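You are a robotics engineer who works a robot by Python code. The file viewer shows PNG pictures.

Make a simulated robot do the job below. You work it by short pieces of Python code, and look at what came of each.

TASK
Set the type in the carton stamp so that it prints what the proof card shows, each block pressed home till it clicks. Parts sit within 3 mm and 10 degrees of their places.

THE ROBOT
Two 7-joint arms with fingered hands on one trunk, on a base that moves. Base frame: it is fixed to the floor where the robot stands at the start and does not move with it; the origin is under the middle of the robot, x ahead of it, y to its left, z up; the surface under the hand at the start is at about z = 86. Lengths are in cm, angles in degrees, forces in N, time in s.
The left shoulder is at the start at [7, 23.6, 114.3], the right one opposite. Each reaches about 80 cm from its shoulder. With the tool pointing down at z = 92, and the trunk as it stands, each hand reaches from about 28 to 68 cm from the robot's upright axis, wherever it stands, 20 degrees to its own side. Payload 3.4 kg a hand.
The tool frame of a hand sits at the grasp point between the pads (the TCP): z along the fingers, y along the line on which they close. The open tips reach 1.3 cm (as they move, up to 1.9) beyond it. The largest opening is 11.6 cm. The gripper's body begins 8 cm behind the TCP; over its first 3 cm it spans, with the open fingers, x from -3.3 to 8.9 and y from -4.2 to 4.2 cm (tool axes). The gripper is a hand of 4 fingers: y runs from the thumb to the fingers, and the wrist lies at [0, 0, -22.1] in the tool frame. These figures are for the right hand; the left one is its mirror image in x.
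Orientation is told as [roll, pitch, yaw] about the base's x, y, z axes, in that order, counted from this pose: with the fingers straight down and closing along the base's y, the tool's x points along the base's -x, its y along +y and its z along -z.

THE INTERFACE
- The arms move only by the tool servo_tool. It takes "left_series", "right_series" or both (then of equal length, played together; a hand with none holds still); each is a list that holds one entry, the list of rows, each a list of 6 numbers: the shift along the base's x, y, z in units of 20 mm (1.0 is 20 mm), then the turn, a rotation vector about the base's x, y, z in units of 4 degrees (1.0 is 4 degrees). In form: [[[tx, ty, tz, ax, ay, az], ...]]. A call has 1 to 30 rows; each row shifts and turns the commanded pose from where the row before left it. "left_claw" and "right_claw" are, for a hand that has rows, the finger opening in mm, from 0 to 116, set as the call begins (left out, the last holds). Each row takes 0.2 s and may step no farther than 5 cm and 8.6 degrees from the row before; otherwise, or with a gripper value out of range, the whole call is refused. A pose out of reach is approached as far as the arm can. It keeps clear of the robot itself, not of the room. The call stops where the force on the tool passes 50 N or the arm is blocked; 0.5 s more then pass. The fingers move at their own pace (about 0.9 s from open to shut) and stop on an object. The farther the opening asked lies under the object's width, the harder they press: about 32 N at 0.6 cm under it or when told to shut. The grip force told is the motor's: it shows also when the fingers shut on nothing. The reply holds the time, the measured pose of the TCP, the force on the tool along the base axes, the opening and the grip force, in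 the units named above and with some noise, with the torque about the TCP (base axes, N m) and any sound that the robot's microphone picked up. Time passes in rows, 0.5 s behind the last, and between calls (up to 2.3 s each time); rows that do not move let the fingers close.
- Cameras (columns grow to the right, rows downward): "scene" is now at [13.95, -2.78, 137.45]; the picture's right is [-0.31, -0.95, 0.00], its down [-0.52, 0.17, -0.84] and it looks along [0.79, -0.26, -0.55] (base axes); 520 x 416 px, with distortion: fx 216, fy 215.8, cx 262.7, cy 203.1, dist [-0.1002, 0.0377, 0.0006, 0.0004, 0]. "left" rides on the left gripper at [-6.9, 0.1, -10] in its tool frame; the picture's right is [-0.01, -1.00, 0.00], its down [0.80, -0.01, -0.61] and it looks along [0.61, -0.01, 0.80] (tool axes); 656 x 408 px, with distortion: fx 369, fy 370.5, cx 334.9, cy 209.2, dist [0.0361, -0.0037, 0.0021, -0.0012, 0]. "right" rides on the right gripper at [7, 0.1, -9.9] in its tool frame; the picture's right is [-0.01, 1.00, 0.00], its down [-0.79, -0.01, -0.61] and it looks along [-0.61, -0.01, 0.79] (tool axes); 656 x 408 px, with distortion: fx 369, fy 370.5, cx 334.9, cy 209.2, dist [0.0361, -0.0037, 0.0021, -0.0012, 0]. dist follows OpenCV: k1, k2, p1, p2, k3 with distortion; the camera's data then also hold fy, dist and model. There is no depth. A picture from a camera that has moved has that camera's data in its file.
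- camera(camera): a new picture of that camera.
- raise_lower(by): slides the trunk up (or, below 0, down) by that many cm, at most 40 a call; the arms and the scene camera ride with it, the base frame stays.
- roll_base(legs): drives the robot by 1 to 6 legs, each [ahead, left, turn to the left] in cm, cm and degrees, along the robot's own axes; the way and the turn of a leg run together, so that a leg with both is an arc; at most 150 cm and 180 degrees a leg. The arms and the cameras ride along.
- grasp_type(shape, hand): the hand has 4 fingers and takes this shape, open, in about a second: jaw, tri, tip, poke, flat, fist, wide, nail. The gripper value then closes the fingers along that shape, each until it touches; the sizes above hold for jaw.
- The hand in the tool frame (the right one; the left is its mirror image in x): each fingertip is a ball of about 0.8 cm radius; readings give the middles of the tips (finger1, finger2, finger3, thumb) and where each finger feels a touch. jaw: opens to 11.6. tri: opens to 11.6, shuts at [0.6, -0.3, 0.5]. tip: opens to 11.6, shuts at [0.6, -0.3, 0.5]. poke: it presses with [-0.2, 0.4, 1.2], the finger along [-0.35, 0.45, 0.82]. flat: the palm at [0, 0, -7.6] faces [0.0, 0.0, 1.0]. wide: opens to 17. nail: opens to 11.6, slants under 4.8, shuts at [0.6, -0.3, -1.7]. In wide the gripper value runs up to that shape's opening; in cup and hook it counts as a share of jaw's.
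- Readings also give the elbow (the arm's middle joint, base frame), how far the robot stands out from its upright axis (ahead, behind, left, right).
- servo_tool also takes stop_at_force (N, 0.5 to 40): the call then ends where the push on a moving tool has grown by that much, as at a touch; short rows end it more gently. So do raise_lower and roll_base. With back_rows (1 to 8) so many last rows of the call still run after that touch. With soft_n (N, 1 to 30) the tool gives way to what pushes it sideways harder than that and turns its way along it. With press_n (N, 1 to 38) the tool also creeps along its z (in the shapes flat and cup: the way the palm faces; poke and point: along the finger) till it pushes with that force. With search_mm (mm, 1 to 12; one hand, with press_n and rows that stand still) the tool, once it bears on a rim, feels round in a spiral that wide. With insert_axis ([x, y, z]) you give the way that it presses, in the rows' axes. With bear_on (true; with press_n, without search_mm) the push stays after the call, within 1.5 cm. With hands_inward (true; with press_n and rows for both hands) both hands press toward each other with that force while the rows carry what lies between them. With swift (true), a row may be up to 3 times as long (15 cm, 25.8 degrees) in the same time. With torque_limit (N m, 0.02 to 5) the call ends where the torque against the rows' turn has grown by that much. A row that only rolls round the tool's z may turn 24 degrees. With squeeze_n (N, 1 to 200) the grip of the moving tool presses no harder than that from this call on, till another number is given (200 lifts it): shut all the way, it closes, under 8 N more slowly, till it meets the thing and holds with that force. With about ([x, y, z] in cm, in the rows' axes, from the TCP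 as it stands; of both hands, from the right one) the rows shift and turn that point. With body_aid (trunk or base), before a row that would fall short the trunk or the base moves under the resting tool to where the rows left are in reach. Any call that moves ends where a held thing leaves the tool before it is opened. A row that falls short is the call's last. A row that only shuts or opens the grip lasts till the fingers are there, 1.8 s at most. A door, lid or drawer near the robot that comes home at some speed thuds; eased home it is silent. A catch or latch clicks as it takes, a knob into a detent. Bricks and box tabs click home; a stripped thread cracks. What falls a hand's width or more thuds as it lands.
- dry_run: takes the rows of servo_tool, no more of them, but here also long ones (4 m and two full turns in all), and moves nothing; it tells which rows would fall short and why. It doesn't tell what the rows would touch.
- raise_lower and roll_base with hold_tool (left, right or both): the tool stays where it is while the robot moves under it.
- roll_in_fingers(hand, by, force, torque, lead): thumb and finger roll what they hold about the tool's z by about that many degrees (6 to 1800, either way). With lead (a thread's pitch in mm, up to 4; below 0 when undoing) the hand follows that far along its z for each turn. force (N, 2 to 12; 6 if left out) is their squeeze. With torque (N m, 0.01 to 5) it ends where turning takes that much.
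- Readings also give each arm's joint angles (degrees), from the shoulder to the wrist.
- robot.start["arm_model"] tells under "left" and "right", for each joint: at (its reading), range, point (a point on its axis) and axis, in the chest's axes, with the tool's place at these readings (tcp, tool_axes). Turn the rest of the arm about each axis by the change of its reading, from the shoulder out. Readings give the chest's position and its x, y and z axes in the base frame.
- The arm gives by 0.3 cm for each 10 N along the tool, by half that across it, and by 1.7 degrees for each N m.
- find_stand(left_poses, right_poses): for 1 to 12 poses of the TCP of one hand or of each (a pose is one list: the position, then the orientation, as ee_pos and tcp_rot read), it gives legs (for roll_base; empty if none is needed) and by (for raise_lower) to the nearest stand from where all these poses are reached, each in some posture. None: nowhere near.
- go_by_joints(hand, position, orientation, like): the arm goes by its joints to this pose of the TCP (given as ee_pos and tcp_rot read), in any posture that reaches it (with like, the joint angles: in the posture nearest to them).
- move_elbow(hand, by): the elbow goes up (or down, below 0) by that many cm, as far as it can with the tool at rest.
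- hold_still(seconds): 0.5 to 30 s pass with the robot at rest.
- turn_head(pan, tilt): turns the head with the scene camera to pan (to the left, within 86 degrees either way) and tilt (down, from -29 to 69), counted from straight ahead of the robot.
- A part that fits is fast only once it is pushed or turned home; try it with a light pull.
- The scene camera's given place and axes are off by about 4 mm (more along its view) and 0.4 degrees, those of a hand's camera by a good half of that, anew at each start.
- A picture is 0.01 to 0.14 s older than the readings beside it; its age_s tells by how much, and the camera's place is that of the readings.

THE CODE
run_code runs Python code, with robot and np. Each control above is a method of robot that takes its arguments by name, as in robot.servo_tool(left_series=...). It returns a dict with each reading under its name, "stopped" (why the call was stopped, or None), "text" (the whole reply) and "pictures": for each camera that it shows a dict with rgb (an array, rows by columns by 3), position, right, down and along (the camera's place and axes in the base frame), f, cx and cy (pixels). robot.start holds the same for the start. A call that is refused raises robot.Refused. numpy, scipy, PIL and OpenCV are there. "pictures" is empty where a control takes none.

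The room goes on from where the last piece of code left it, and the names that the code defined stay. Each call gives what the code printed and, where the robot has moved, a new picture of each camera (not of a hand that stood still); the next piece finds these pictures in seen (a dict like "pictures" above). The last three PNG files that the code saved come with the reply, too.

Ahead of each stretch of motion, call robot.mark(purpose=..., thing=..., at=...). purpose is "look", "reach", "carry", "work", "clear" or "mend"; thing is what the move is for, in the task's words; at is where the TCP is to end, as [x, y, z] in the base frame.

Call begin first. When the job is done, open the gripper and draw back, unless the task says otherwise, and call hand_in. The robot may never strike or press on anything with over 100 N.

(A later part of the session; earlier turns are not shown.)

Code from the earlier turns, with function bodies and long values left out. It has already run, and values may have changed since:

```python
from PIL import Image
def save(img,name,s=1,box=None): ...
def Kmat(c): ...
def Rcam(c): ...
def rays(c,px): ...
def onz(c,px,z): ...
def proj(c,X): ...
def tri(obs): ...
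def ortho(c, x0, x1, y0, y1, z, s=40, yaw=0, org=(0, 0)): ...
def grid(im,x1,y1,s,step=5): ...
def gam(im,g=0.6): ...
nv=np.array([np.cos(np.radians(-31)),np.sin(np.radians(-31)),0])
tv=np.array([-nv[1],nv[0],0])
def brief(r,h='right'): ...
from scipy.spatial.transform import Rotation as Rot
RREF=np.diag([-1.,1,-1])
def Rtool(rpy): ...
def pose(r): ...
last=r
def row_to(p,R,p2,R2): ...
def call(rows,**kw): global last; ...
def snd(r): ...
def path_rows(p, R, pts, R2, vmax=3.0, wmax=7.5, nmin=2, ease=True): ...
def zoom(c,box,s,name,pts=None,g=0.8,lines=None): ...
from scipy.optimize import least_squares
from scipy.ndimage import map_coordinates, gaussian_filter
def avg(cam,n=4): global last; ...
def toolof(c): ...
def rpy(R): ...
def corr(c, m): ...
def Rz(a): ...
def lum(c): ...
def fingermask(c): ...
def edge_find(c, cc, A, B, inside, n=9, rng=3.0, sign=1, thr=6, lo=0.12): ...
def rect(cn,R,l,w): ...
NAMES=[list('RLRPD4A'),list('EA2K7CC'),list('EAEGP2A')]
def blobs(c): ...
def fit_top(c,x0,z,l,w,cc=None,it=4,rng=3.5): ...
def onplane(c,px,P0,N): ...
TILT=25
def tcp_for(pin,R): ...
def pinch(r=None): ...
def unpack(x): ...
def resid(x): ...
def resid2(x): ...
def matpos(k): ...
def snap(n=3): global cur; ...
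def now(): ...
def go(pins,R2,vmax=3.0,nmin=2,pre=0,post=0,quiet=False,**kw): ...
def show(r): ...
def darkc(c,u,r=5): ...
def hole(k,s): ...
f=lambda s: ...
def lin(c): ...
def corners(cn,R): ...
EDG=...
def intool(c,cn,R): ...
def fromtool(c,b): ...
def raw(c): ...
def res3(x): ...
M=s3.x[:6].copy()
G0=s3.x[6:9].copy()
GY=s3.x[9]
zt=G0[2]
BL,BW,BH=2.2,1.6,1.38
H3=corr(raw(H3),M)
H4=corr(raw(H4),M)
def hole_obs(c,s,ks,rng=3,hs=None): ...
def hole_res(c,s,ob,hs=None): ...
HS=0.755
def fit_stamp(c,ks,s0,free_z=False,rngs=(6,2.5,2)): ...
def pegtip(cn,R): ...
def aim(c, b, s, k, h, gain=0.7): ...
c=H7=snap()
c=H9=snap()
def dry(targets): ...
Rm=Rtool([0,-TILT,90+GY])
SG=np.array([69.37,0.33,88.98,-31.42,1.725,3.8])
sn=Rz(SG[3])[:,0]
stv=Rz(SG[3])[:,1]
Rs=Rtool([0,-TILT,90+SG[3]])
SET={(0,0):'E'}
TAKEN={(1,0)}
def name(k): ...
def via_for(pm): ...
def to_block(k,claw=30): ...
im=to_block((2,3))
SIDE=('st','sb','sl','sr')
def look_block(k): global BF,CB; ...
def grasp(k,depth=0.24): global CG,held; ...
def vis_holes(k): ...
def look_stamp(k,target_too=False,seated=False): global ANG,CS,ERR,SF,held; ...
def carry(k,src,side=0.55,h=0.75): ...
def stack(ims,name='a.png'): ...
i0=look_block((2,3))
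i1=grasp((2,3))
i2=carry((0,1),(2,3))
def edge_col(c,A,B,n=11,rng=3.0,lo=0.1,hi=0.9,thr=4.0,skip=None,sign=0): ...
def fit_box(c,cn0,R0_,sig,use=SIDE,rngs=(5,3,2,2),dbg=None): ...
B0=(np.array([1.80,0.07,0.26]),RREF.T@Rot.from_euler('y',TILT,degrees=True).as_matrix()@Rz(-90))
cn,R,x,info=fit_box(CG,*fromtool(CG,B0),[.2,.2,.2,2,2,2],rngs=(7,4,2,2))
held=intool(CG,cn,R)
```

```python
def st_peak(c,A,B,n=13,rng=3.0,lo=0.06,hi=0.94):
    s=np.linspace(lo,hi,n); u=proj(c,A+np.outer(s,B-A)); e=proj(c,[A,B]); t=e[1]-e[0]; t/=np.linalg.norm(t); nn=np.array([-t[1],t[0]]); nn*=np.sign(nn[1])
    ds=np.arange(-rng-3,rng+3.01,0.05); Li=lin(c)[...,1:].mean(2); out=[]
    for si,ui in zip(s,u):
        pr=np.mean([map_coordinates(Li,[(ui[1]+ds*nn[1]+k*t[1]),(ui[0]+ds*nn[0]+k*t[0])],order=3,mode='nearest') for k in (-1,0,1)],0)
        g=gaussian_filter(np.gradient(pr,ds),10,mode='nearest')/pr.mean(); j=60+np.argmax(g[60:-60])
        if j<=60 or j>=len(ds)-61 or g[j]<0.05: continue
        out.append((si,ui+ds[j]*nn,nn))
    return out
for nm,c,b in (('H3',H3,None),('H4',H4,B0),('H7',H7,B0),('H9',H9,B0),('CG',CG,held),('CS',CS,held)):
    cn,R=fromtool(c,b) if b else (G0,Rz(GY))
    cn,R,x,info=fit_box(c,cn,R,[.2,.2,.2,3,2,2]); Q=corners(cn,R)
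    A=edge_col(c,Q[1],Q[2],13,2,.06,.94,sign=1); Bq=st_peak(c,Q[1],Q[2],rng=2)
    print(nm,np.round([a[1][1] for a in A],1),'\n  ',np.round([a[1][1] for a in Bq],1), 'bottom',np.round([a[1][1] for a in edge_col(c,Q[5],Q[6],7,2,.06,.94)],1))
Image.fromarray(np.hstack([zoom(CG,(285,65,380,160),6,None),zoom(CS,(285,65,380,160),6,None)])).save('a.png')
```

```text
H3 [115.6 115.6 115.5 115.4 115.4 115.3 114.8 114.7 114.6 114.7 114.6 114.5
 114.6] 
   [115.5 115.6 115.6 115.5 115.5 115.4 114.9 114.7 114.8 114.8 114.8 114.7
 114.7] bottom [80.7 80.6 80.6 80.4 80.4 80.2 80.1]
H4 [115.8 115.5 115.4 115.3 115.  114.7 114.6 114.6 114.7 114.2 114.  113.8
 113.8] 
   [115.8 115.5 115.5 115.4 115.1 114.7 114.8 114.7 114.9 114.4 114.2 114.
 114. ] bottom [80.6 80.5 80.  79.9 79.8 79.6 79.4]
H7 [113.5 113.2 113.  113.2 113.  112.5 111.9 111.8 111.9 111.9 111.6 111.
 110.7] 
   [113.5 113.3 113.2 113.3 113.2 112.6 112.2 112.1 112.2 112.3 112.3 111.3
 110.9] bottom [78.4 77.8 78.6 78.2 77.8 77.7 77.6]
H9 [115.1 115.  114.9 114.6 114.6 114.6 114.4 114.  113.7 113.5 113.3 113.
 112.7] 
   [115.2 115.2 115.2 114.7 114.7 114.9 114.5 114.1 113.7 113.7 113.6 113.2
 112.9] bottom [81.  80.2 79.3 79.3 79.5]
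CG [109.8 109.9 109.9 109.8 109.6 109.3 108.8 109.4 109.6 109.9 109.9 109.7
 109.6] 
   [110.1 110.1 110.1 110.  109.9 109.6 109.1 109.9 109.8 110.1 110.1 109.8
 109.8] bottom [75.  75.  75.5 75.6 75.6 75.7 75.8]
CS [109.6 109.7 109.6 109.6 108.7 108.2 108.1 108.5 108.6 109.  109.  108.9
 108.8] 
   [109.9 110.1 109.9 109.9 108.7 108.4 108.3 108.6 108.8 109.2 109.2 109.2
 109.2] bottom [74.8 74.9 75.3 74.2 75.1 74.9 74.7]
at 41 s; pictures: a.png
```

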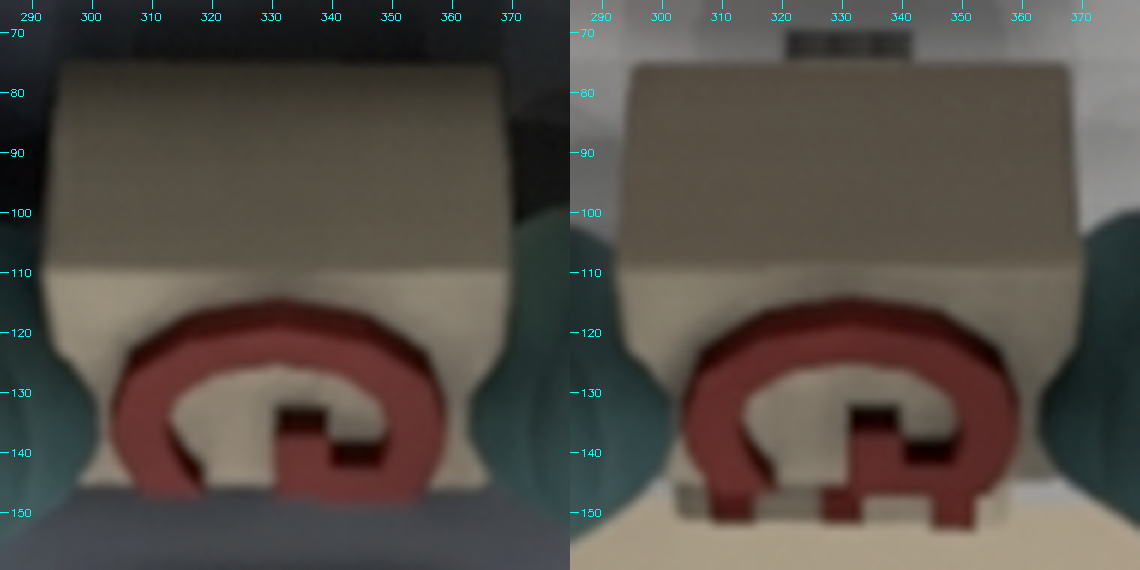

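```python
def grasp(k,depth=0.26):
    global held,held0,CG
    cn,R=BF; yaw=np.degrees(np.arctan2(R[1,0],R[0,0]))
    R2=Rtool([0,-TILT,90+GY]); Rn=now()[1]
    if np.degrees(Rot.from_matrix(R2@Rn.T).magnitude())<0.8: R2=Rn
    robot.mark(purpose='reach',thing=name(k),at=list(tcp_for(cn-[0,0,depth],R2)))
    r=go([cn-[0,0,depth]],R2,vmax=1.0,stop_at_force=5)
    assert not r['stopped']
    r=call([[0]*6],right_claw=8,squeeze_n=12); show(r); TAKEN.add(k)
    CG=snap(); return fit_grasp()
def fit_grasp():
    global held,held0
    c=CG; d=[]; cn=fromtool(c,B0)[0]
    cn,R,x,info=fit_box(c,cn,Rz(GY),[.2,.2,.2,0.5,1.0,2],use=SIDE,dbg=d,rngs=(7,4,2,2)); held=held0=intool(c,cn,R)
    print('held',held[0].round(2),x.round(2),info,last.get('right_touch'))
    assert info['st'][0]>8 and info['sb'][0]>5
    return zoom(c,(240,40,420,180),3,None,pts=d[0][0])
def look_stamp(k,target_too=False):
    global CS,SF,held,ERR,ANG
    c=CS=snap(); ks=vis_holes(k)+([k] if target_too else [])
    s=SG.copy(); L=lum(c); best=None
    uc=np.array([hole(q,s) for q in ks]); u=proj(c,uc); ok=(u[:,1]>12)&(u[:,1]<125)&(u[:,0]>20)&(u[:,0]<636)
    ok&=~fingermask(c)[np.clip(u[:,1],0,407).astype(int),np.clip(u[:,0],0,655).astype(int)]
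    if ok.any():
        for dn in np.arange(-.4,.41,.1):
            for dt in np.arange(-.5,.51,.1):
                sc=0
                for h in uc[ok]:
                    h=h+dn*sn+dt*stv; a=proj(c,rect(h,Rz(s[3]),.5,.5)); b=proj(c,rect(h,Rz(s[3]),1.05,1.05)); a=np.vstack([a,(a+np.roll(a,1,0))/2]); b=np.vstack([b,(b+np.roll(b,1,0))/2])
                    sc+=map_coordinates(L,b.T[::-1],order=1,mode='nearest').mean()-map_coordinates(L,a.T[::-1],order=1,mode='nearest').mean()
                if best is None or sc>best[0]: best=(sc,dn,dt)
        s[:3]+=best[1]*sn+best[2]*stv
    s,ob,e=fit_stamp(c,ks,s,True,rngs=(4,2,2)); SF=s; d=[]
    cn,R,x,info=fit_box(c,*fromtool(c,held0),[.1,.07,.07,0.7,1.5,2],use=SIDE,dbg=d); held=intool(c,cn,R)
    ERR=Rz(s[3]).T@(pegtip(cn,R)-hole(k,s)); ANG=Rot.from_matrix(Rz(s[3]).T@R).as_rotvec(degrees=True)
    print(' stamp',(s[:4]-SG[:4]).round(2),'n',len(ob[0]),'rms %.2f'%e,'| held',held[0].round(2),[v for v in info.values()],'| tip err',ERR.round(3),'ang',ANG.round(1))
    return zoom(c,(120,0,540,160),2,None,pts=np.vstack([ob[3],d[0][0]]),g=0.7)
def align(k,h=0.25):
    pin,R2=aim(CS,held,SF,k,h,gain=0.9 if np.abs(ANG).max()>1.2 else 0)
    go([pin],R2,vmax=0.6)
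    return look_stamp(k)
i1=fit_grasp(); look_stamp((0,1)); i2=align((0,1)); stack([i2])
```

```text
held [1.87 0.01 0.27] [ 0.06 -0.06 -0.04  0.92  0.28 -0.56] {'st': (13, 0.14), 'sb': (8, -0.45), 'sl': (8, 0.16), 'sr': (8, -0.16)} [[1.89, 1.08, 0.44], None, None, [1.78, -1.05, 0.42]]
 stamp [-0.04 -0.05 -0.   -0.13] n 120 rms 0.23 | held [1.91 0.02 0.19] [(13, 0.11), (8, -0.17), (8, 0.21), (8, -0.22)] | tip err [-0.027 -0.476  0.731] ang [ 5.9 -1.   1. ]
t 42.2 pin [74.52  1.48 90.67] rot [-0.4, -23.7, 58.7] F [0.4, -0.4, 0.4] T [-0.01, 0.01, 0.03] w 1.78 g 11.9  
 stamp [-0.02 -0.06  0.02 -0.08] n 134 rms 0.24 | held [1.92 0.02 0.18] [(13, 0.14), (8, -0.34), (8, 0.2), (8, -0.33)] | tip err [0.138 0.076 0.243] ang [ 1.4 -0.1  0.1]
at 42 s; pictures: scene, right, a.png
```

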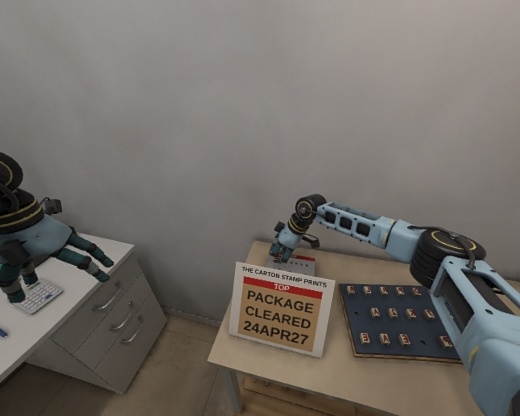

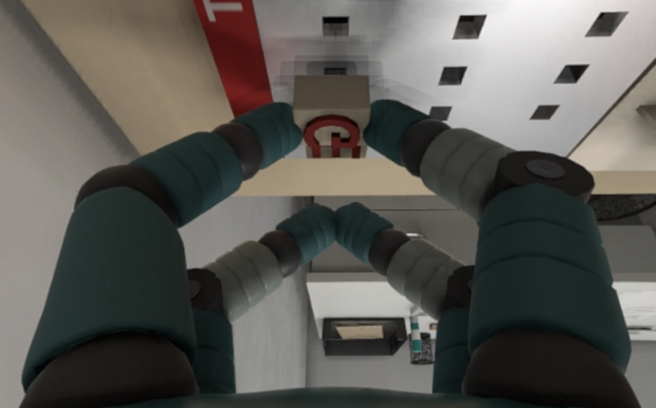

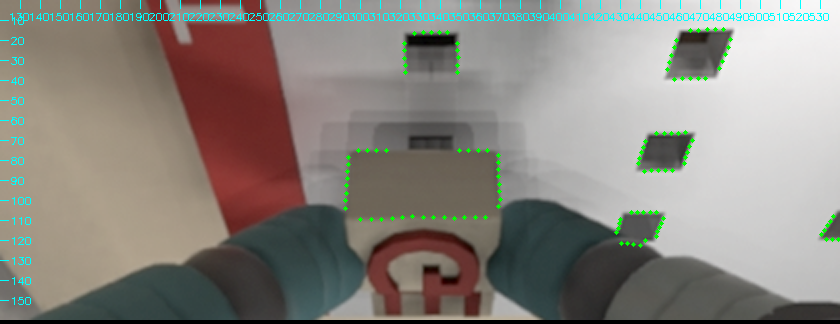

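```python
def insert(k,src,depth=0.42,f=3):
    pin1,R2=aim(CS,held,SF,k,0.12,gain=0)
    robot.mark(purpose='work',thing=name(src)+' into the carton stamp',at=list(tcp_for(pin1-[0,0,0.62],R2)))
    p,Rr=now(); n=4
    rows=np.vstack([path_rows(p,Rr,[tcp_for(pin1,R2)],R2,nmin=1,ease=False),np.zeros((1,6)),np.tile([0,0,-(depth+0.12)/2/n,0,0,0],(n,1))])
    r=call(rows,stop_at_force=f); show(r)
    return look_stamp(k)
stack([insert((0,1),(2,3))])
for c_,k in ((CS,(0,1)),):
    ob=hole_obs(c_,SF,vis_holes(k),2)
    q=least_squares(lambda y:hole_res(corr(c_,np.r_[0,0,0,y[6],0,0]),np.r_[y[:5],3.8],ob,y[5]),np.r_[SF[:5],HS,0],loss='soft_l1',f_scale=.3); print(q.x.round(3),np.std(q.fun))
```

```text
t 44.4 pin [74.56  1.55 90.29] rot [-0.5, -23.7, 58.8] F [1.4, 0.7, 1.2] T [0.03, -0.05, 0.02] w 1.79 g 12.3  
 stamp [ 0.07 -0.    0.07 -0.06] n 125 rms 0.29 | held [1.9  0.01 0.25] [(13, 0.15), (8, -0.46), (5, 0.81), (8, -0.3)] | tip err [-0.023  0.107 -0.47 ] ang [ 1.9 -0.9 -0. ]
[ 6.9441e+01  3.2300e-01  8.9047e+01 -3.1494e+01  1.7210e+00  7.5600e-01
  5.5000e-02] 0.27803616941057757
at 44 s; pictures: scene, right, a.png
```

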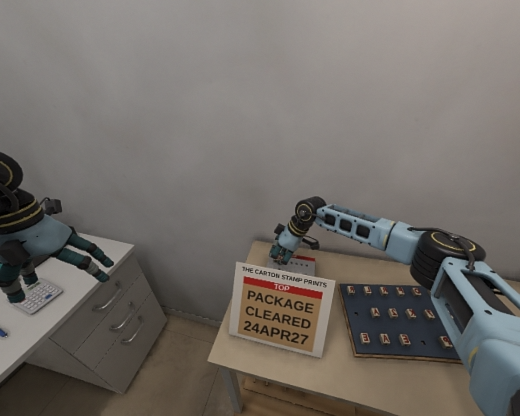

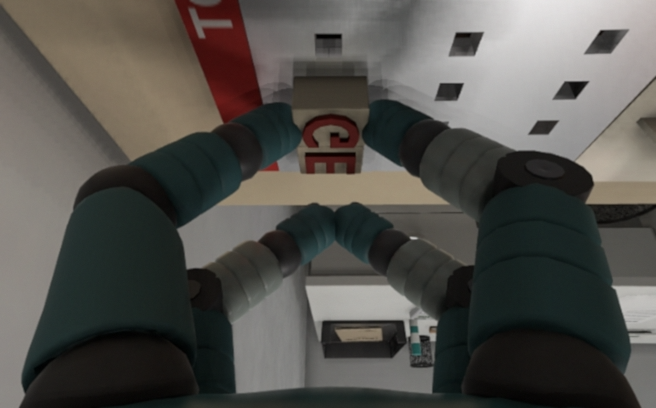

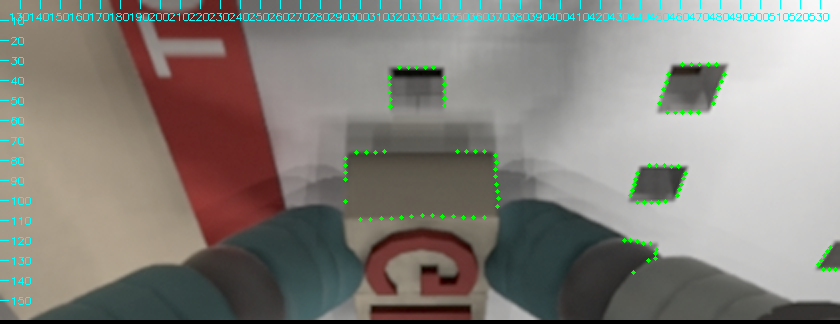

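```python
def heard(r): return [l for l in r['text'].split('\n') if l.startswith('heard')]
def press(dist=0.7,f=12):
    n=int(round(dist/0.14)); r=call(np.tile([0,0,-dist/2/n,0,0,0],(n,1)),stop_at_force=f); show(r)
    print('  touch',r.get('right_touch'))
    return r
def pull(src,extra=0.15):
    Fz=last['right_ft_force'][2]; d=max(Fz,0)*0.042+extra
    robot.mark(purpose='work',thing=name(src)+': light pull to check',at=list(now()[0]+[0,0,0.2]))
    z0=pinch()[2]
    r=call([[0,0,d/4,0,0,0],[0,0,d/4,0,0,0],[0]*6,[0]*6]); show(r); print('  pull',r.get('right_mean force'),'rise %.2f of %.2f'%(pinch()[2]-z0,d))
    return r
r=press()
if heard(r):
    pull((2,3)); SET[(0,1)]='G'
stack([look_stamp((0,1))])
```

```text
t 45.7 pin [74.47  1.55 89.81] rot [-0.5, -23.7, 58.7] F [0.0, 1.5, 10.4] T [-0.07, 0.14, 0.06] w 1.86 g 11.6  ['heard: snap']
  touch [[1.94, 1.17, 0.68], None, None, [1.75, -1.22, 0.33]]
t 46.5 pin [74.48  1.53 89.85] rot [-0.4, -23.7, 58.7] F [2.2, 2.4, 0.5] T [0.01, 0.0, -0.03] w 1.90 g 11.5  
  pull [1.37, 2.61, 1.65] rise 0.04 of 0.59
 stamp [-0.04 -0.04  0.05 -0.06] n 123 rms 0.26 | held [ 1.86 -0.03  0.23] [(13, 0.09), (8, -0.14), (4, 1.39), (8, -0.14)] | tip err [-0.001  0.144 -0.598] ang [ 1.  -0.8  0.1]
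at 47 s; pictures: scene, a.png
```

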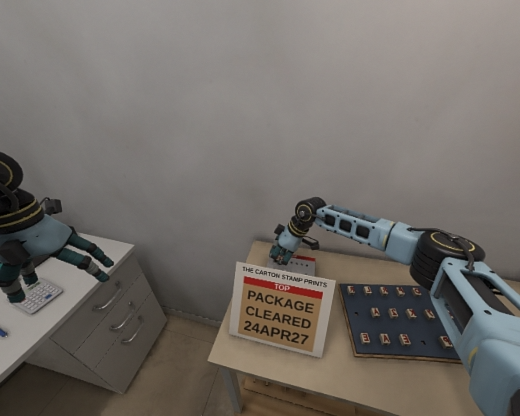

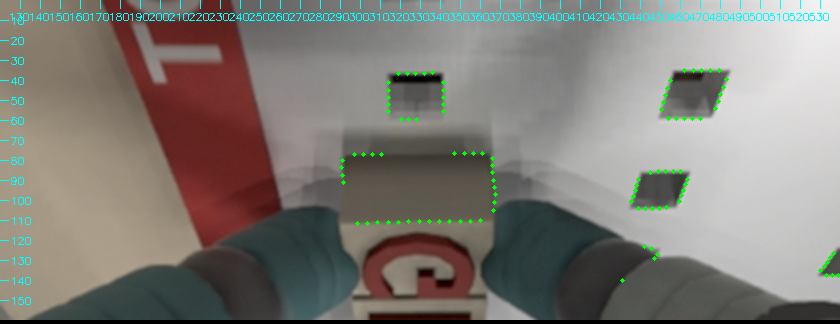

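```python
CS2=CS; SF2=SF.copy(); H9=corr(raw(H9),M); s9=fit_stamp(H9,[(1,0),(2,0),(0,1),(1,1),(2,1)],SG,True)[0]
for BH in (1.3,1.33,1.36,1.4):
    for nm,c,s,k,b in (('E',H9,s9,(0,0),B0),('G',CS2,SF2,(0,1),held)):
        cn,R,x,info=fit_box(c,fromtool(c,b)[0],Rz(s[3]),[.2,.2,.2,.5,1,1.5],use=SIDE)
        print(BH,nm,(Rz(s[3]).T@(cn-R[:,2]*BH-hole(k,s))).round(3),x[3:].round(1),[v for v in info.values()])
r=call([[0,0,0.08,0,0,0],[0]*6,[0]*6]); show(r); print(r.get('right_mean force'))
```

```text
1.3 E [-0.012 -0.001  0.061] [-0.9  0.1  1. ] [(13, -0.13), (8, 0.71), (7, -0.11), (7, 0.27)]
1.3 G [-0.003 -0.083  0.142] [-0.6 -0.   0.6] [(13, -0.11), (8, 0.23), (5, -0.1), (8, 0.11)]
1.33 E [-0.008  0.019  0.026] [-0.6  0.1  0.7] [(13, -0.13), (8, 0.23), (8, -0.04), (7, 0.21)]
1.33 G [-0.002 -0.047  0.102] [-0.1 -0.2  0.5] [(13, 0.02), (8, 0.06), (5, 0.13), (8, 0.01)]
1.36 E [-0.005  0.045 -0.005] [-0.   0.1  0.6] [(13, -0.04), (8, -0.0), (8, 0.05), (7, 0.1)]
1.36 G [-0.004  0.002  0.047] [ 0.4 -0.3  0.5] [(13, 0.08), (8, -0.09), (5, 0.51), (8, -0.06)]
1.4 E [-0.001  0.083 -0.05 ] [ 0.7 -0.1  0.6] [(13, 0.09), (8, -0.3), (8, 0.13), (7, -0.11)]
1.4 G [-0.016  0.103 -0.071] [ 0.9 -0.3  0.7] [(13, 0.15), (8, -0.3), (5, 1.43), (8, -0.09)]
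t 47.2 pin [74.46  1.51 89.9 ] rot [-0.5, -23.8, 58.8] F [0.2, 3.0, -2.6] T [0.08, -0.06, -0.02] w 1.86 g 11.7  
[0.69, 1.58, -1.49]
at 47 s; pictures: scene
```

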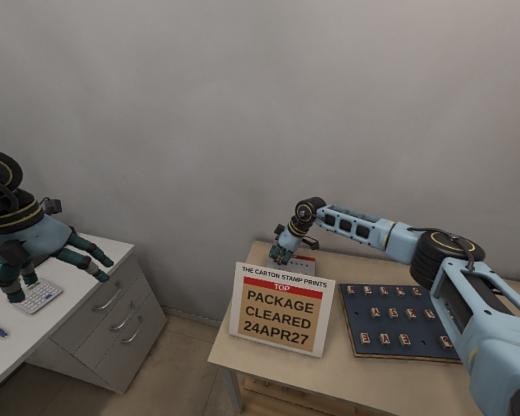

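```python
BH=1.35
TEXT=['PACKAGE','CLEARED','24APR27']
def want(k): return TEXT[k[0]][::-1][k[1]]
def fetch(src,k,claw=30):
    assert NAMES[src[0]][src[1]]==want(k) and src not in TAKEN and k not in SET
    i0=to_block(src,claw); i1=grasp(src); i2=carry(k,src); i3=align(k)
    stack([np.hstack([i0,i1]),i2,i3])
def pull(src):
    Fz=last['right_ft_force'][2]; d=max(Fz,0)*0.05+0.2
    robot.mark(purpose='work',thing=name(src)+': light pull to check',at=list(now()[0]+[0,0,0.2]))
    z0=pinch()[2]
    r=call([[0,0,d/4,0,0,0],[0,0,d/4,0,0,0],[0]*6]); show(r); print('  pull: rise %.2f of %.2f'%(pinch()[2]-z0,d))
    return r
fetch((1,1),(0,2))
```

```text
t 51.9 pin [ 48.85 -16.4   91.02] rot [0.1, -25.0, 67.9] F [-0.1, 1.1, 0.2] T [-0.01, 0.04, 0.0] w 2.94 g 0.1  
type block A off grid [0.03 0.03 0.03] yaw 0.2 {'st': (13, -0.07), 'sb': (8, 0.1), 'sl': (7, 0.18), 'sr': (8, -0.16), 'tl': (7, -0.16), 'tr': (7, 0.2)}
t 53.6 pin [ 48.77 -16.19  88.58] rot [0.0, -25.0, 67.9] F [0.1, 0.3, 1.8] T [-0.02, -0.01, 0.0] w 2.94 g 0.0  
t 54.9 pin [ 48.78 -16.16  88.55] rot [0.1, -25.0, 67.9] F [0.2, 0.2, 0.3] T [0.01, -0.01, -0.02] w 1.96 g 11.7  
held [1.87 0.   0.17] [ 0.07 -0.1   0.05  0.06 -0.1   0.67] {'st': (13, 0.03), 'sb': (8, -0.04), 'sl': (8, 0.09), 'sr': (8, -0.01)} [[1.86, 1.13, 0.38], None, None, [1.92, -1.07, 0.27]]
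t 58.1 pin [73.17 -0.33 91.24] rot [0.2, -25.0, 57.8] F [0.1, 1.0, 0.1] T [0.01, -0.02, -0.01] w 1.95 g 12.3  
 stamp [-0.06  0.04  0.02  0.08] n 120 rms 0.10 | held [1.91 0.01 0.14] [(13, 0.03), (8, -0.04), (8, 0.15), (7, -0.07)] | tip err [ 0.018 -0.588  0.785] ang [ 0.4 -0.8 -0.6]
t 59.0 pin [7.361e+01 8.000e-02 9.056e+01] rot [0.0, -25.0, 57.9] F [1.0, -0.4, 0.6] T [0.02, 0.01, -0.03] w 1.95 g 12.0  
 stamp [ 0.09 -0.07  0.01  0.02] n 120 rms 0.09 | held [1.91 0.01 0.12] [(13, 0.03), (8, -0.09), (8, 0.18), (7, -0.09)] | tip err [0.052 0.04  0.189] ang [ 0.5 -1.1 -0.6]
at 59 s; pictures: scene, right, a.png
```

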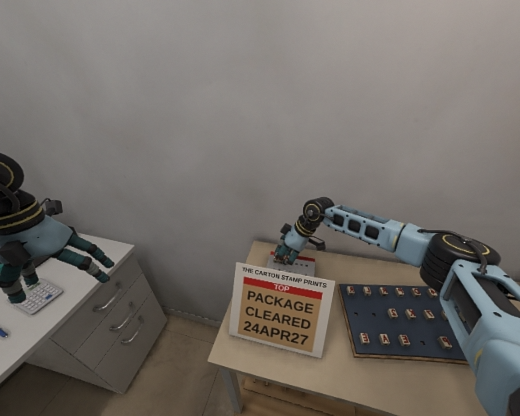

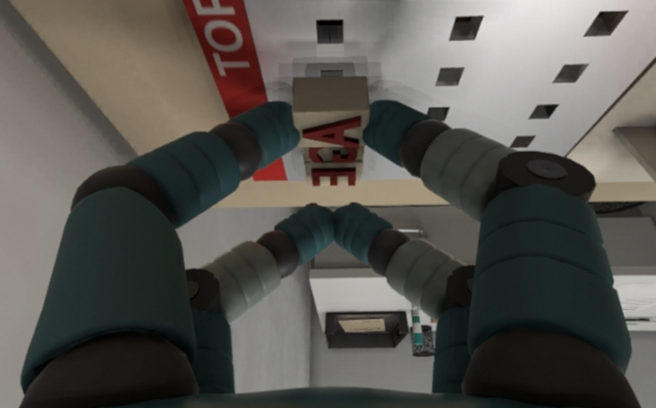

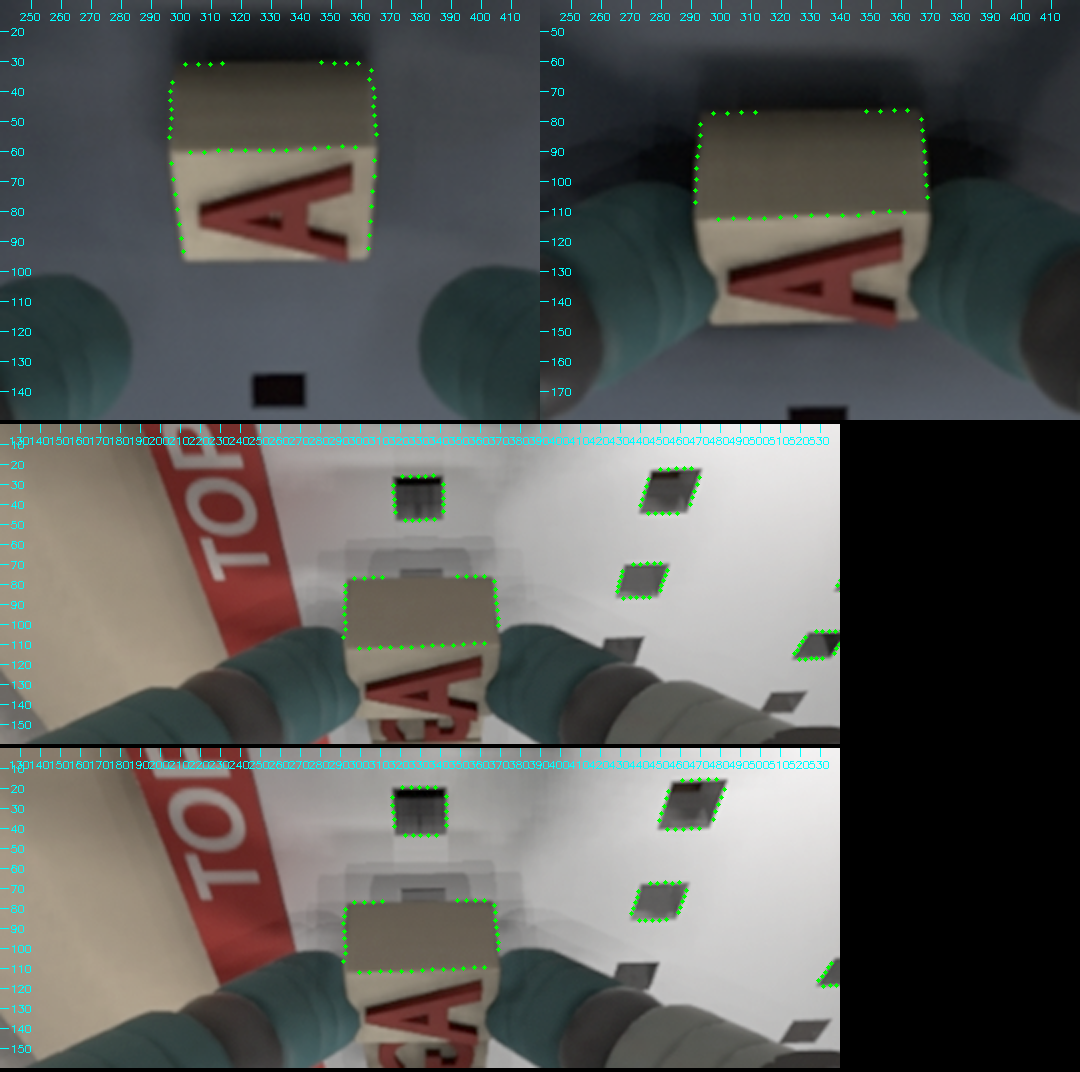

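```python
np.set_printoptions(suppress=True)
def seat(src,k):
    im=insert(k,src)
    if last['stopped'] or ERR[2]>-0.2 or np.abs(ERR[:2]).max()>0.2:
        print('NOT IN'); stack([im]); return False
    r=press()
    if not heard(r):
        print('NO CLICK'); stack([im,look_stamp(k)]); return False
    r=pull(src); SET[k]=want(k)
    stack([im,look_stamp(k)]); return True
seat((1,1),(0,2))
```

```text
t 60.6 pin [73.5   0.05 90.2 ] rot [-0.1, -25.0, 58.0] F [0.0, -0.2, 0.1] T [0.04, -0.01, 0.02] w 1.93 g 12.1  
 stamp [ 0.02 -0.11  0.11 -0.02] n 131 rms 0.20 | held [ 1.9  -0.03  0.16] [(13, 0.12), (8, -0.11), (8, 0.08), (7, 0.0)] | tip err [ 0.027  0.048 -0.31 ] ang [ 0.8 -0.  -0.4]
t 62.1 pin [73.54  0.19 89.86] rot [-0.4, -25.1, 58.1] F [0.2, -0.8, 11.1] T [-0.2, 0.01, 0.01] w 1.94 g 11.6  ['heard: snap']
  touch [[1.99, 1.23, 0.5], None, None, [1.97, -1.43, 0.64]]
t 62.8 pin [73.48  0.12 90.07] rot [0.0, -25.0, 57.9] F [1.2, 1.0, -4.7] T [0.05, -0.07, 0.0] w 1.88 g 12.2  
  pull: rise 0.21 of 0.76
 stamp [ 0.   -0.03  0.02 -0.07] n 130 rms 0.20 | held [ 1.93 -0.05  0.12] [(13, -0.05), (8, -0.01), (8, 0.12), (7, -0.13)] | tip err [-0.013  0.031 -0.484] ang [-0.   0.   0.1]
at 63 s; pictures: scene, right, a.png
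```

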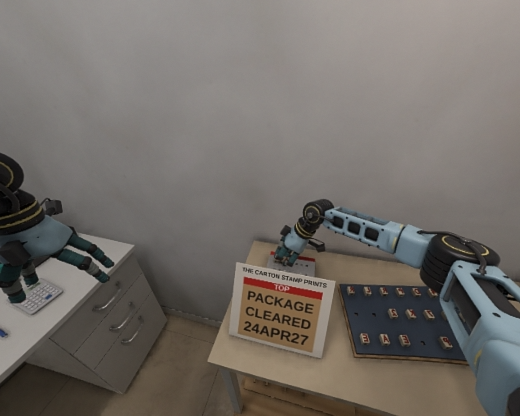

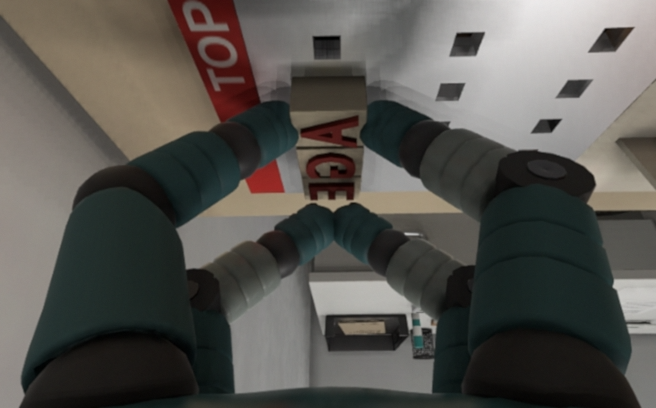

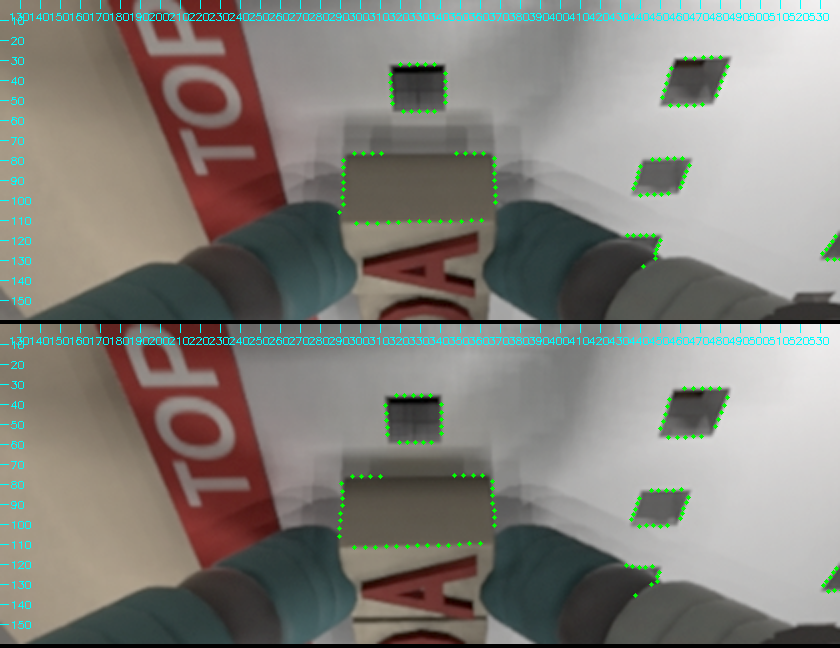

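```python
def pull(src):
    Fz=last['right_ft_force'][2]; d=max(Fz,0)*0.045+0.2
    robot.mark(purpose='work',thing=name(src)+': light pull to check',at=list(now()[0]+[0,0,0.2]))
    z0=pinch()[2]
    r=call([[0,0,d/4,0,0,0],[0,0,d/4,0,0,0],[0]*6]); show(r); print('  pull: rise %.2f of %.2f'%(pinch()[2]-z0,d))
    return r
def cycle(src,k,claw=30):
    fetch(src,k,claw); import os; os.replace('a.png','f.png')
    if np.abs(ERR[:2]).max()<0.22 and 0.05<ERR[2]<0.5 and np.abs(ANG).max()<3: return seat(src,k)
    print('CHECK ALIGNMENT')
cycle((1,3),(0,3))
```

```text
t 68.8 pin [ 45.2  -25.9   91.19] rot [0.2, -25.1, 67.8] F [0.1, -0.4, 0.0] T [0.02, -0.01, 0.01] w 3.13 g 0.1  
type block K off grid [-0.08 -0.03 -0.05] yaw 0.3 {'st': (13, 0.11), 'sb': (8, -0.2), 'sl': (7, 0.48), 'sr': (7, -0.18), 'tl': (7, -0.06), 'tr': (7, 0.14)}
t 70.4 pin [ 45.16 -25.43  88.59] rot [0.2, -25.2, 67.8] F [-0.2, -0.3, 1.4] T [-0.02, 0.02, 0.01] w 3.12 g 0.1  
t 71.5 pin [ 45.19 -25.45  88.58] rot [0.2, -25.1, 67.8] F [-0.5, -0.7, 0.9] T [0.0, -0.01, -0.04] w 1.87 g 6.3  
held [ 1.88 -0.03  0.21] [ 0.1  -0.09  0.01  0.65  1.05  0.21] {'st': (13, 0.14), 'sb': (8, -0.18), 'sl': (8, 0.1), 'sr': (8, -0.16)} [[1.88, 1.12, 0.46], None, None, [1.96, -1.19, 0.45]]
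t 75.5 pin [72.09 -1.92 91.07] rot [-1.0, -24.6, 58.7] F [0.5, -0.5, -1.0] T [0.04, -0.02, -0.01] w 1.72 g 11.9  
 stamp [-0.03 -0.04 -0.1  -0.05] n 120 rms 0.17 | held [1.92 0.01 0.17] [(12, 0.2), (8, -0.11), (8, 0.11), (7, -0.1)] | tip err [-0.131 -0.661  0.618] ang [ 0.4 -1.2  0.3]
t 76.4 pin [72.63 -1.57 90.76] rot [0.1, -23.8, 58.2] F [0.0, -0.4, -0.7] T [0.01, 0.03, 0.06] w 1.72 g 11.7  
 stamp [-0.07  0.1   0.05 -0.05] n 137 rms 0.23 | held [1.92 0.01 0.17] [(13, 0.05), (8, -0.31), (8, 0.11), (7, -0.09)] | tip err [ 0.053 -0.063  0.272] ang [-0.4 -0.3  0.6]
t 78.1 pin [72.79 -1.34 90.12] rot [0.0, -23.8, 58.2] F [-0.5, 0.7, 0.0] T [0.01, 0.0, 0.02] w 1.73 g 12.2  
 stamp [-0.04 -0.01 -0.   -0.12] n 130 rms 0.19 | held [1.91 0.01 0.17] [(13, 0.09), (7, 0.02), (5, 0.21), (8, -0.15)] | tip err [ 0.014  0.088 -0.35 ] ang [-0.6 -0.1  0.3]
t 79.4 pin [72.52 -1.28 89.91] rot [0.0, -23.8, 58.1] F [-2.6, -0.7, 11.3] T [-0.14, 0.18, -0.04] w 1.77 g 12.2  ['heard: snap']
  touch [[1.96, 1.32, 0.66], None, None, [1.96, -1.25, 0.49]]
t 80.0 pin [72.55 -1.31 89.93] rot [0.1, -23.6, 58.2] F [-2.1, 1.2, 0.4] T [0.0, -0.02, -0.02] w 1.73 g 13.1  
  pull: rise 0.03 of 0.71
 stamp [ 0.08 -0.08  0.05  0.01] n 127 rms 0.42 | held [ 1.94 -0.    0.13] [(13, 0.12), (7, -0.35), (8, 0.3), (8, -0.42)] | tip err [ 0.     0.022 -0.498] ang [-0.   0.1 -0.6]
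at 80 s; pictures: scene, right, f.png, a.png
```

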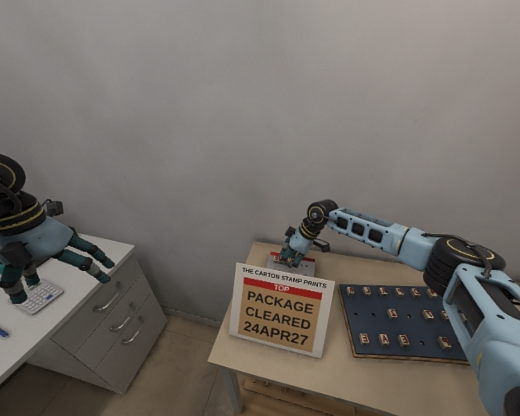

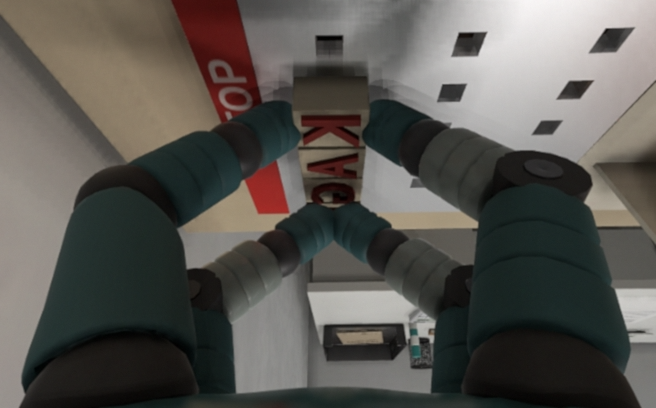

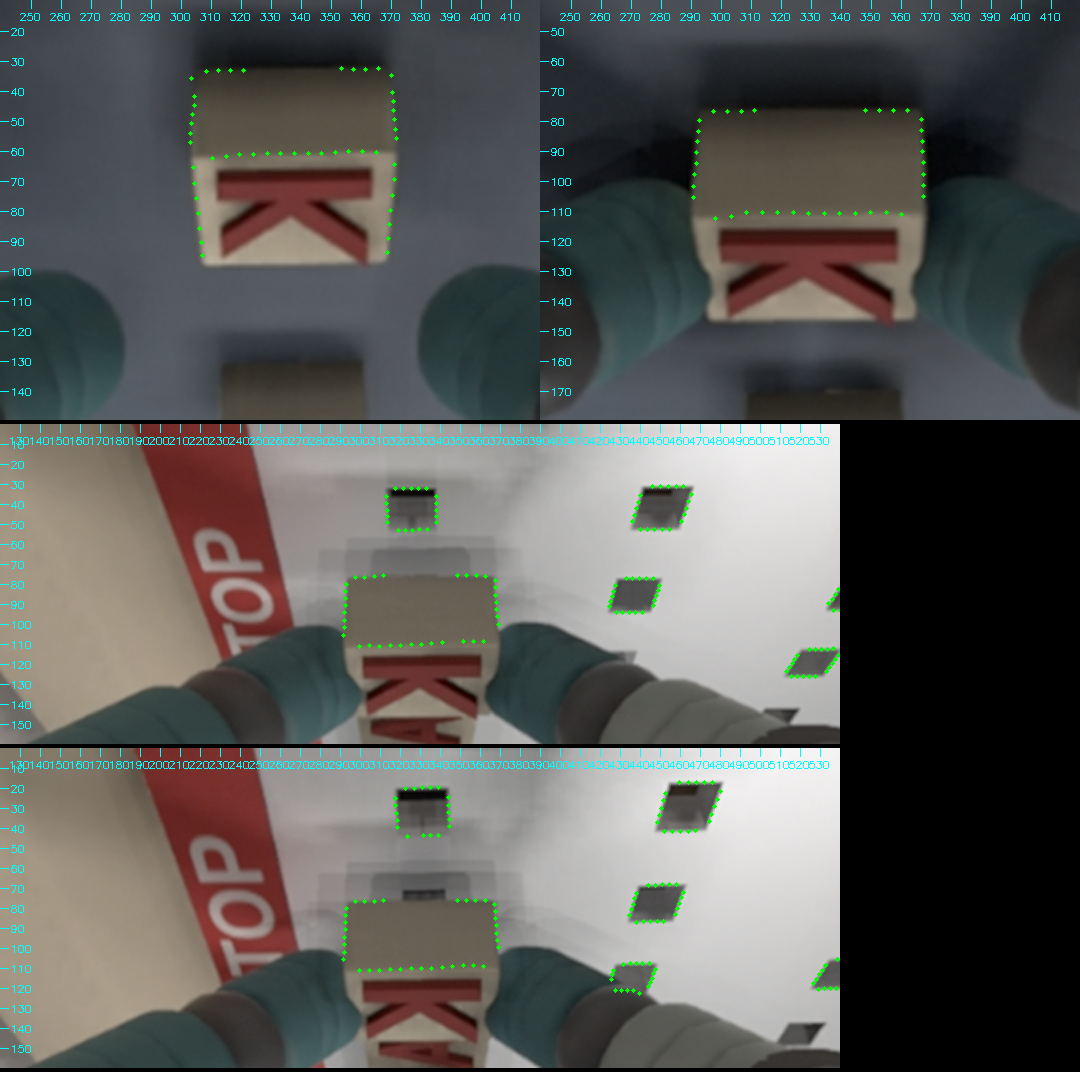

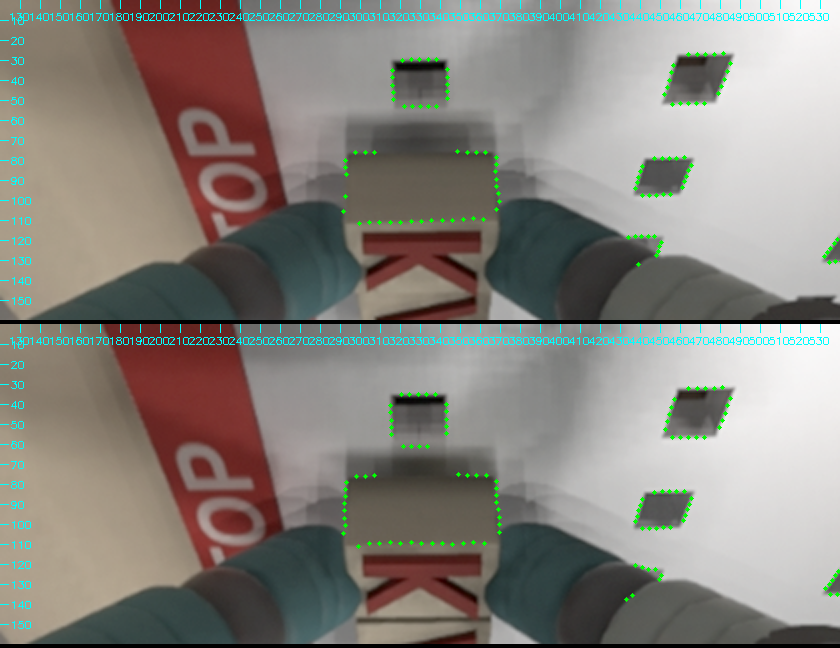

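```python
def pull_more():
    for i in range(2):
        if last['right_ft_force'][2]<-1.2: return True
        r=call([[0,0,0.09,0,0,0],[0]*6]); show(r)
    return last['right_ft_force'][2]<-1.2
def seat(src,k):
    im=insert(k,src)
    if last['stopped'] or ERR[2]>-0.2 or np.abs(ERR[:2]).max()>0.2:
        print('NOT IN'); stack([im]); return False
    r=press()
    if not heard(r):
        print('NO CLICK'); stack([im,look_stamp(k)]); return False
    r=pull(src); ok=pull_more(); im2=look_stamp(k); ok=ok and ERR[2]<-0.38
    if ok: SET[k]=want(k)
    print('HOLDS' if ok else 'DOES NOT HOLD?')
    stack([im,im2]); return ok
assert pull_more()
cycle((1,5),(0,4))
```

```text
t 80.9 pin [72.64 -1.38 90.22] rot [0.0, -23.9, 58.3] F [0.0, -0.8, 0.0] T [0.03, -0.01, -0.03] w 1.73 g 12.4  ['heard: pop']
t 81.5 pin [72.76 -1.51 90.25] rot [0.1, -23.8, 58.3] F [-0.8, 1.3, 0.7] T [0.01, 0.02, 0.03] w 1.73 g 12.0  
Traceback (most recent call last):
  File "code39", line 18, in <module>
    assert pull_more()
           ~~~~~~~~~^^
AssertionError
at 81 s; pictures: scene, right
```

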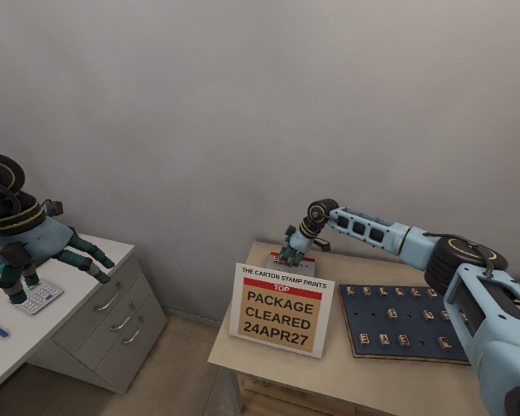

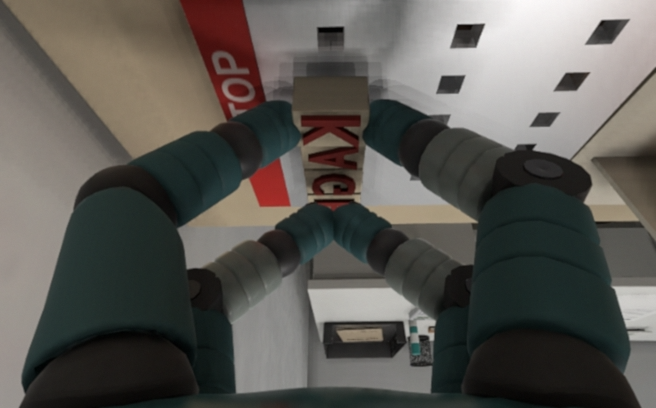

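```python
k=(0,3); src=(1,3); SET.pop(k,None)
look_stamp(k)
robot.mark(purpose='mend',thing='type block K',at=list(now()[0]+[0,0,0.6]))
pin,R2=aim(CS,held,SF,k,0.4,gain=0); go([pin],R2,vmax=0.6); im0=look_stamp(k)
def pull(src):
    Fz=max(last['right_ft_force'][2],0)
    robot.mark(purpose='work',thing=name(src)+': light pull to check',at=list(now()[0]+[0,0,0.1]))
    z0=pinch()[2]
    rows=[[0,0,Fz*0.008,0,0,0]]*2+[[0,0,0.025,0,0,0]]*10
    r=call(rows,stop_at_force=Fz+1.0); show(r); print('  pull: rise %.2f'%(pinch()[2]-z0))
    return r
def seat(src,k):
    im=insert(k,src)
    if last['stopped'] or ERR[2]>-0.2 or np.abs(ERR[:2]).max()>0.2:
        print('NOT IN'); stack([im]); return False
    r=press()
    if not any('snap' in h for h in heard(r)) or any('pop' in h for h in heard(r)):
        print('NO CLICK'); stack([im,look_stamp(k)]); return False
    r=pull(src); im2=look_stamp(k); ok=not heard(r) and ERR[2]<-0.38
    if ok: SET[k]=want(k)
    print('HOLDS' if ok else 'DOES NOT HOLD?')
    stack([im,im2]); return ok
if np.abs(ERR[:2]).max()<0.22 and ERR[2]>0.1: seat(src,k)
```

```text
stamp [ 0.06 -0.06  0.1   0.01] n 126 rms 0.22 | held [ 1.92 -0.01  0.2 ] [(13, 0.19), (8, -0.22), (6, 0.21), (8, -0.44)] | tip err [ 0.043  0.063 -0.154] ang [ 0.7  0.  -0.4]
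t 82.2 pin [72.56 -1.44 90.9 ] rot [0.0, -23.8, 58.3] F [0.3, 0.7, 0.1] T [0.02, 0.03, -0.05] w 1.73 g 12.3  
 stamp [0.08 0.13 0.03 0.02] n 120 rms 0.09 | held [ 1.92 -0.    0.16] [(10, 0.28), (8, -0.1), (8, 0.1), (7, -0.1)] | tip err [-0.079 -0.076  0.415] ang [ 0.1  0.1 -0.1]
t 83.8 pin [72.73 -1.41 90.28] rot [0.1, -23.8, 58.3] F [-0.4, 0.0, 0.6] T [-0.01, 0.06, -0.03] w 1.73 g 12.0  
 stamp [ 0.03 -0.01  0.1   0.1 ] n 127 rms 0.19 | held [1.93 0.01 0.15] [(11, 0.16), (7, -0.04), (6, 0.2), (8, -0.26)] | tip err [ 0.033  0.067 -0.26 ] ang [-0.4  0.1 -0.1]
t 85.1 pin [72.69 -1.44 89.81] rot [0.0, -23.8, 58.3] F [-0.8, 0.1, 9.1] T [-0.08, 0.08, -0.04] w 1.74 g 12.0  ['heard: snap']
  touch [[2.0, 1.32, 0.7], None, None, [2.0, -1.17, 0.52]]
t 87.9 pin [72.77 -1.45 90.26] rot [0.0, -23.9, 58.2] F [0.3, -0.1, -0.4] T [-0.01, -0.01, -0.03] w 1.75 g 12.1  ['heard: pop']
  pull: rise 0.46
 stamp [ 0.02 -0.12 -0.03  0.02] n 129 rms 0.19 | held [1.92 0.   0.2 ] [(12, 0.08), (8, -0.12), (5, 0.34), (8, -0.41)] | tip err [ 0.036  0.072 -0.214] ang [ 0.5 -0.1 -0.1]
DOES NOT HOLD?
at 88 s; pictures: scene, a.png
```

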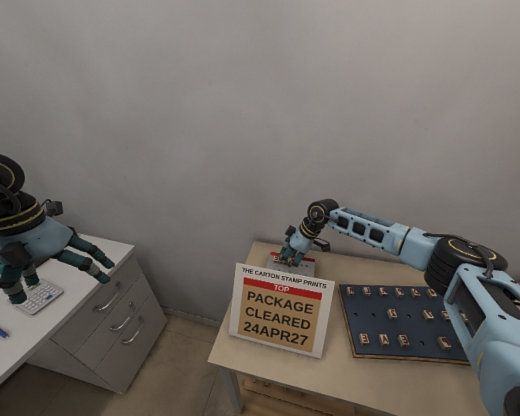

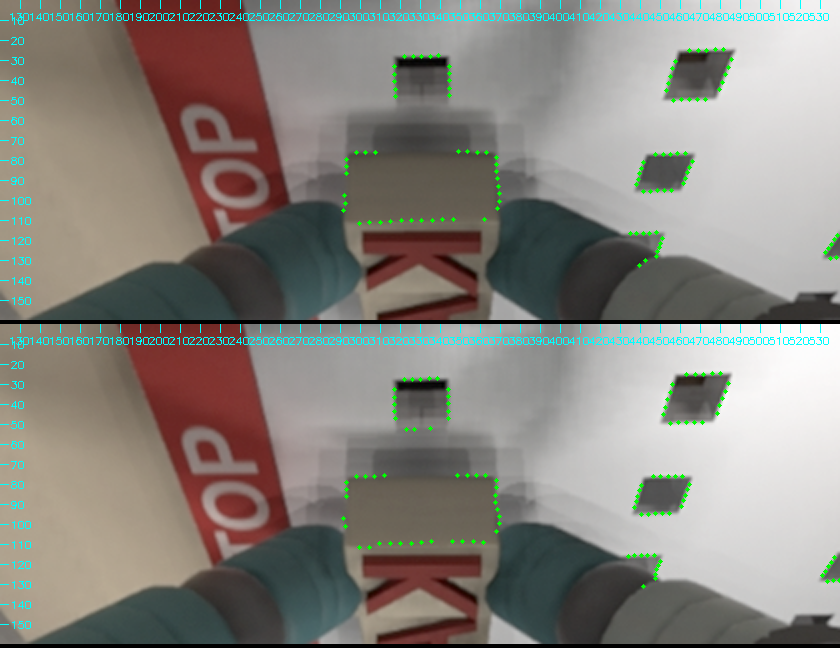

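```python
robot.mark(purpose='mend',thing='type block K',at=list(now()[0]+[0,0,0.6]))
pin,R2=aim(CS,held,SF,k,0.35,gain=0); go([pin],R2,vmax=0.6); im0=look_stamp(k)
assert np.abs(ERR[:2]).max()<0.22 and ERR[2]>0.1
im=insert(k,src)
assert not last['stopped'] and ERR[2]<-0.2
r=press(0.84,14); look_stamp(k)
Fz=r['right_ft_force'][2]
robot.mark(purpose='work',thing=name(src)+': light pull to check',at=list(now()[0]+[0,0,0.1]))
r=call([[0,0,Fz*0.01,0,0,0]]*2+[[0]*6]*2); show(r); print(r.get('right_mean force')); look_stamp(k)
```

```text
t 89.0 pin [72.65 -1.34 90.75] rot [0.1, -23.9, 58.2] F [1.4, 1.1, -0.1] T [-0.03, 0.02, -0.02] w 1.75 g 12.2  
 stamp [ 0.03 -0.04  0.07 -0.1 ] n 117 rms 0.11 | held [ 1.93 -0.    0.18] [(7, 0.37), (8, -0.27), (7, 0.2), (7, -0.27)] | tip err [0.01  0.083 0.309] ang [ 1.1  0.2 -0.3]
t 90.6 pin [72.67 -1.54 90.02] rot [0.1, -24.0, 58.3] F [0.8, 1.0, 0.2] T [-0.01, -0.01, -0.01] w 1.75 g 11.6  
 stamp [ 0.06  0.01  0.01 -0.  ] n 127 rms 0.18 | held [ 1.91 -0.    0.15] [(10, 0.29), (7, -0.37), (6, 0.3), (8, -0.3)] | tip err [-0.016 -0.006 -0.407] ang [0.9 0.3 0.1]
t 91.9 pin [72.55 -1.46 89.92] rot [0.0, -23.9, 58.3] F [-0.7, 2.3, 11.2] T [-0.14, 0.12, -0.03] w 1.91 g 11.8  ['heard: snap']
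  touch [[2.0, 1.21, 0.8], None, None, [2.02, -1.43, 0.65]]
 stamp [ 0.03 -0.03 -0.02 -0.16] n 119 rms 0.18 | held [ 1.87 -0.09  0.13] [(12, 0.11), (8, -0.09), (6, 0.31), (8, -0.48)] | tip err [ 0.002  0.062 -0.543] ang [-0.1 -0.1  0.4]
t 92.8 pin [72.55 -1.49 89.94] rot [0.0, -23.9, 58.3] F [1.2, 3.2, 7.0] T [-0.11, 0.02, -0.05] w 1.81 g 12.1  
[1.64, 3.16, 7.42]
 stamp [ 0.03 -0.03 -0.03 -0.17] n 120 rms 0.20 | held [ 1.87 -0.07  0.12] [(13, 0.08), (8, -0.18), (8, 0.21), (8, -0.29)] | tip err [ 0.003  0.033 -0.516] ang [-0.1 -0.4  0.6]
at 93 s; pictures: scene, right
```

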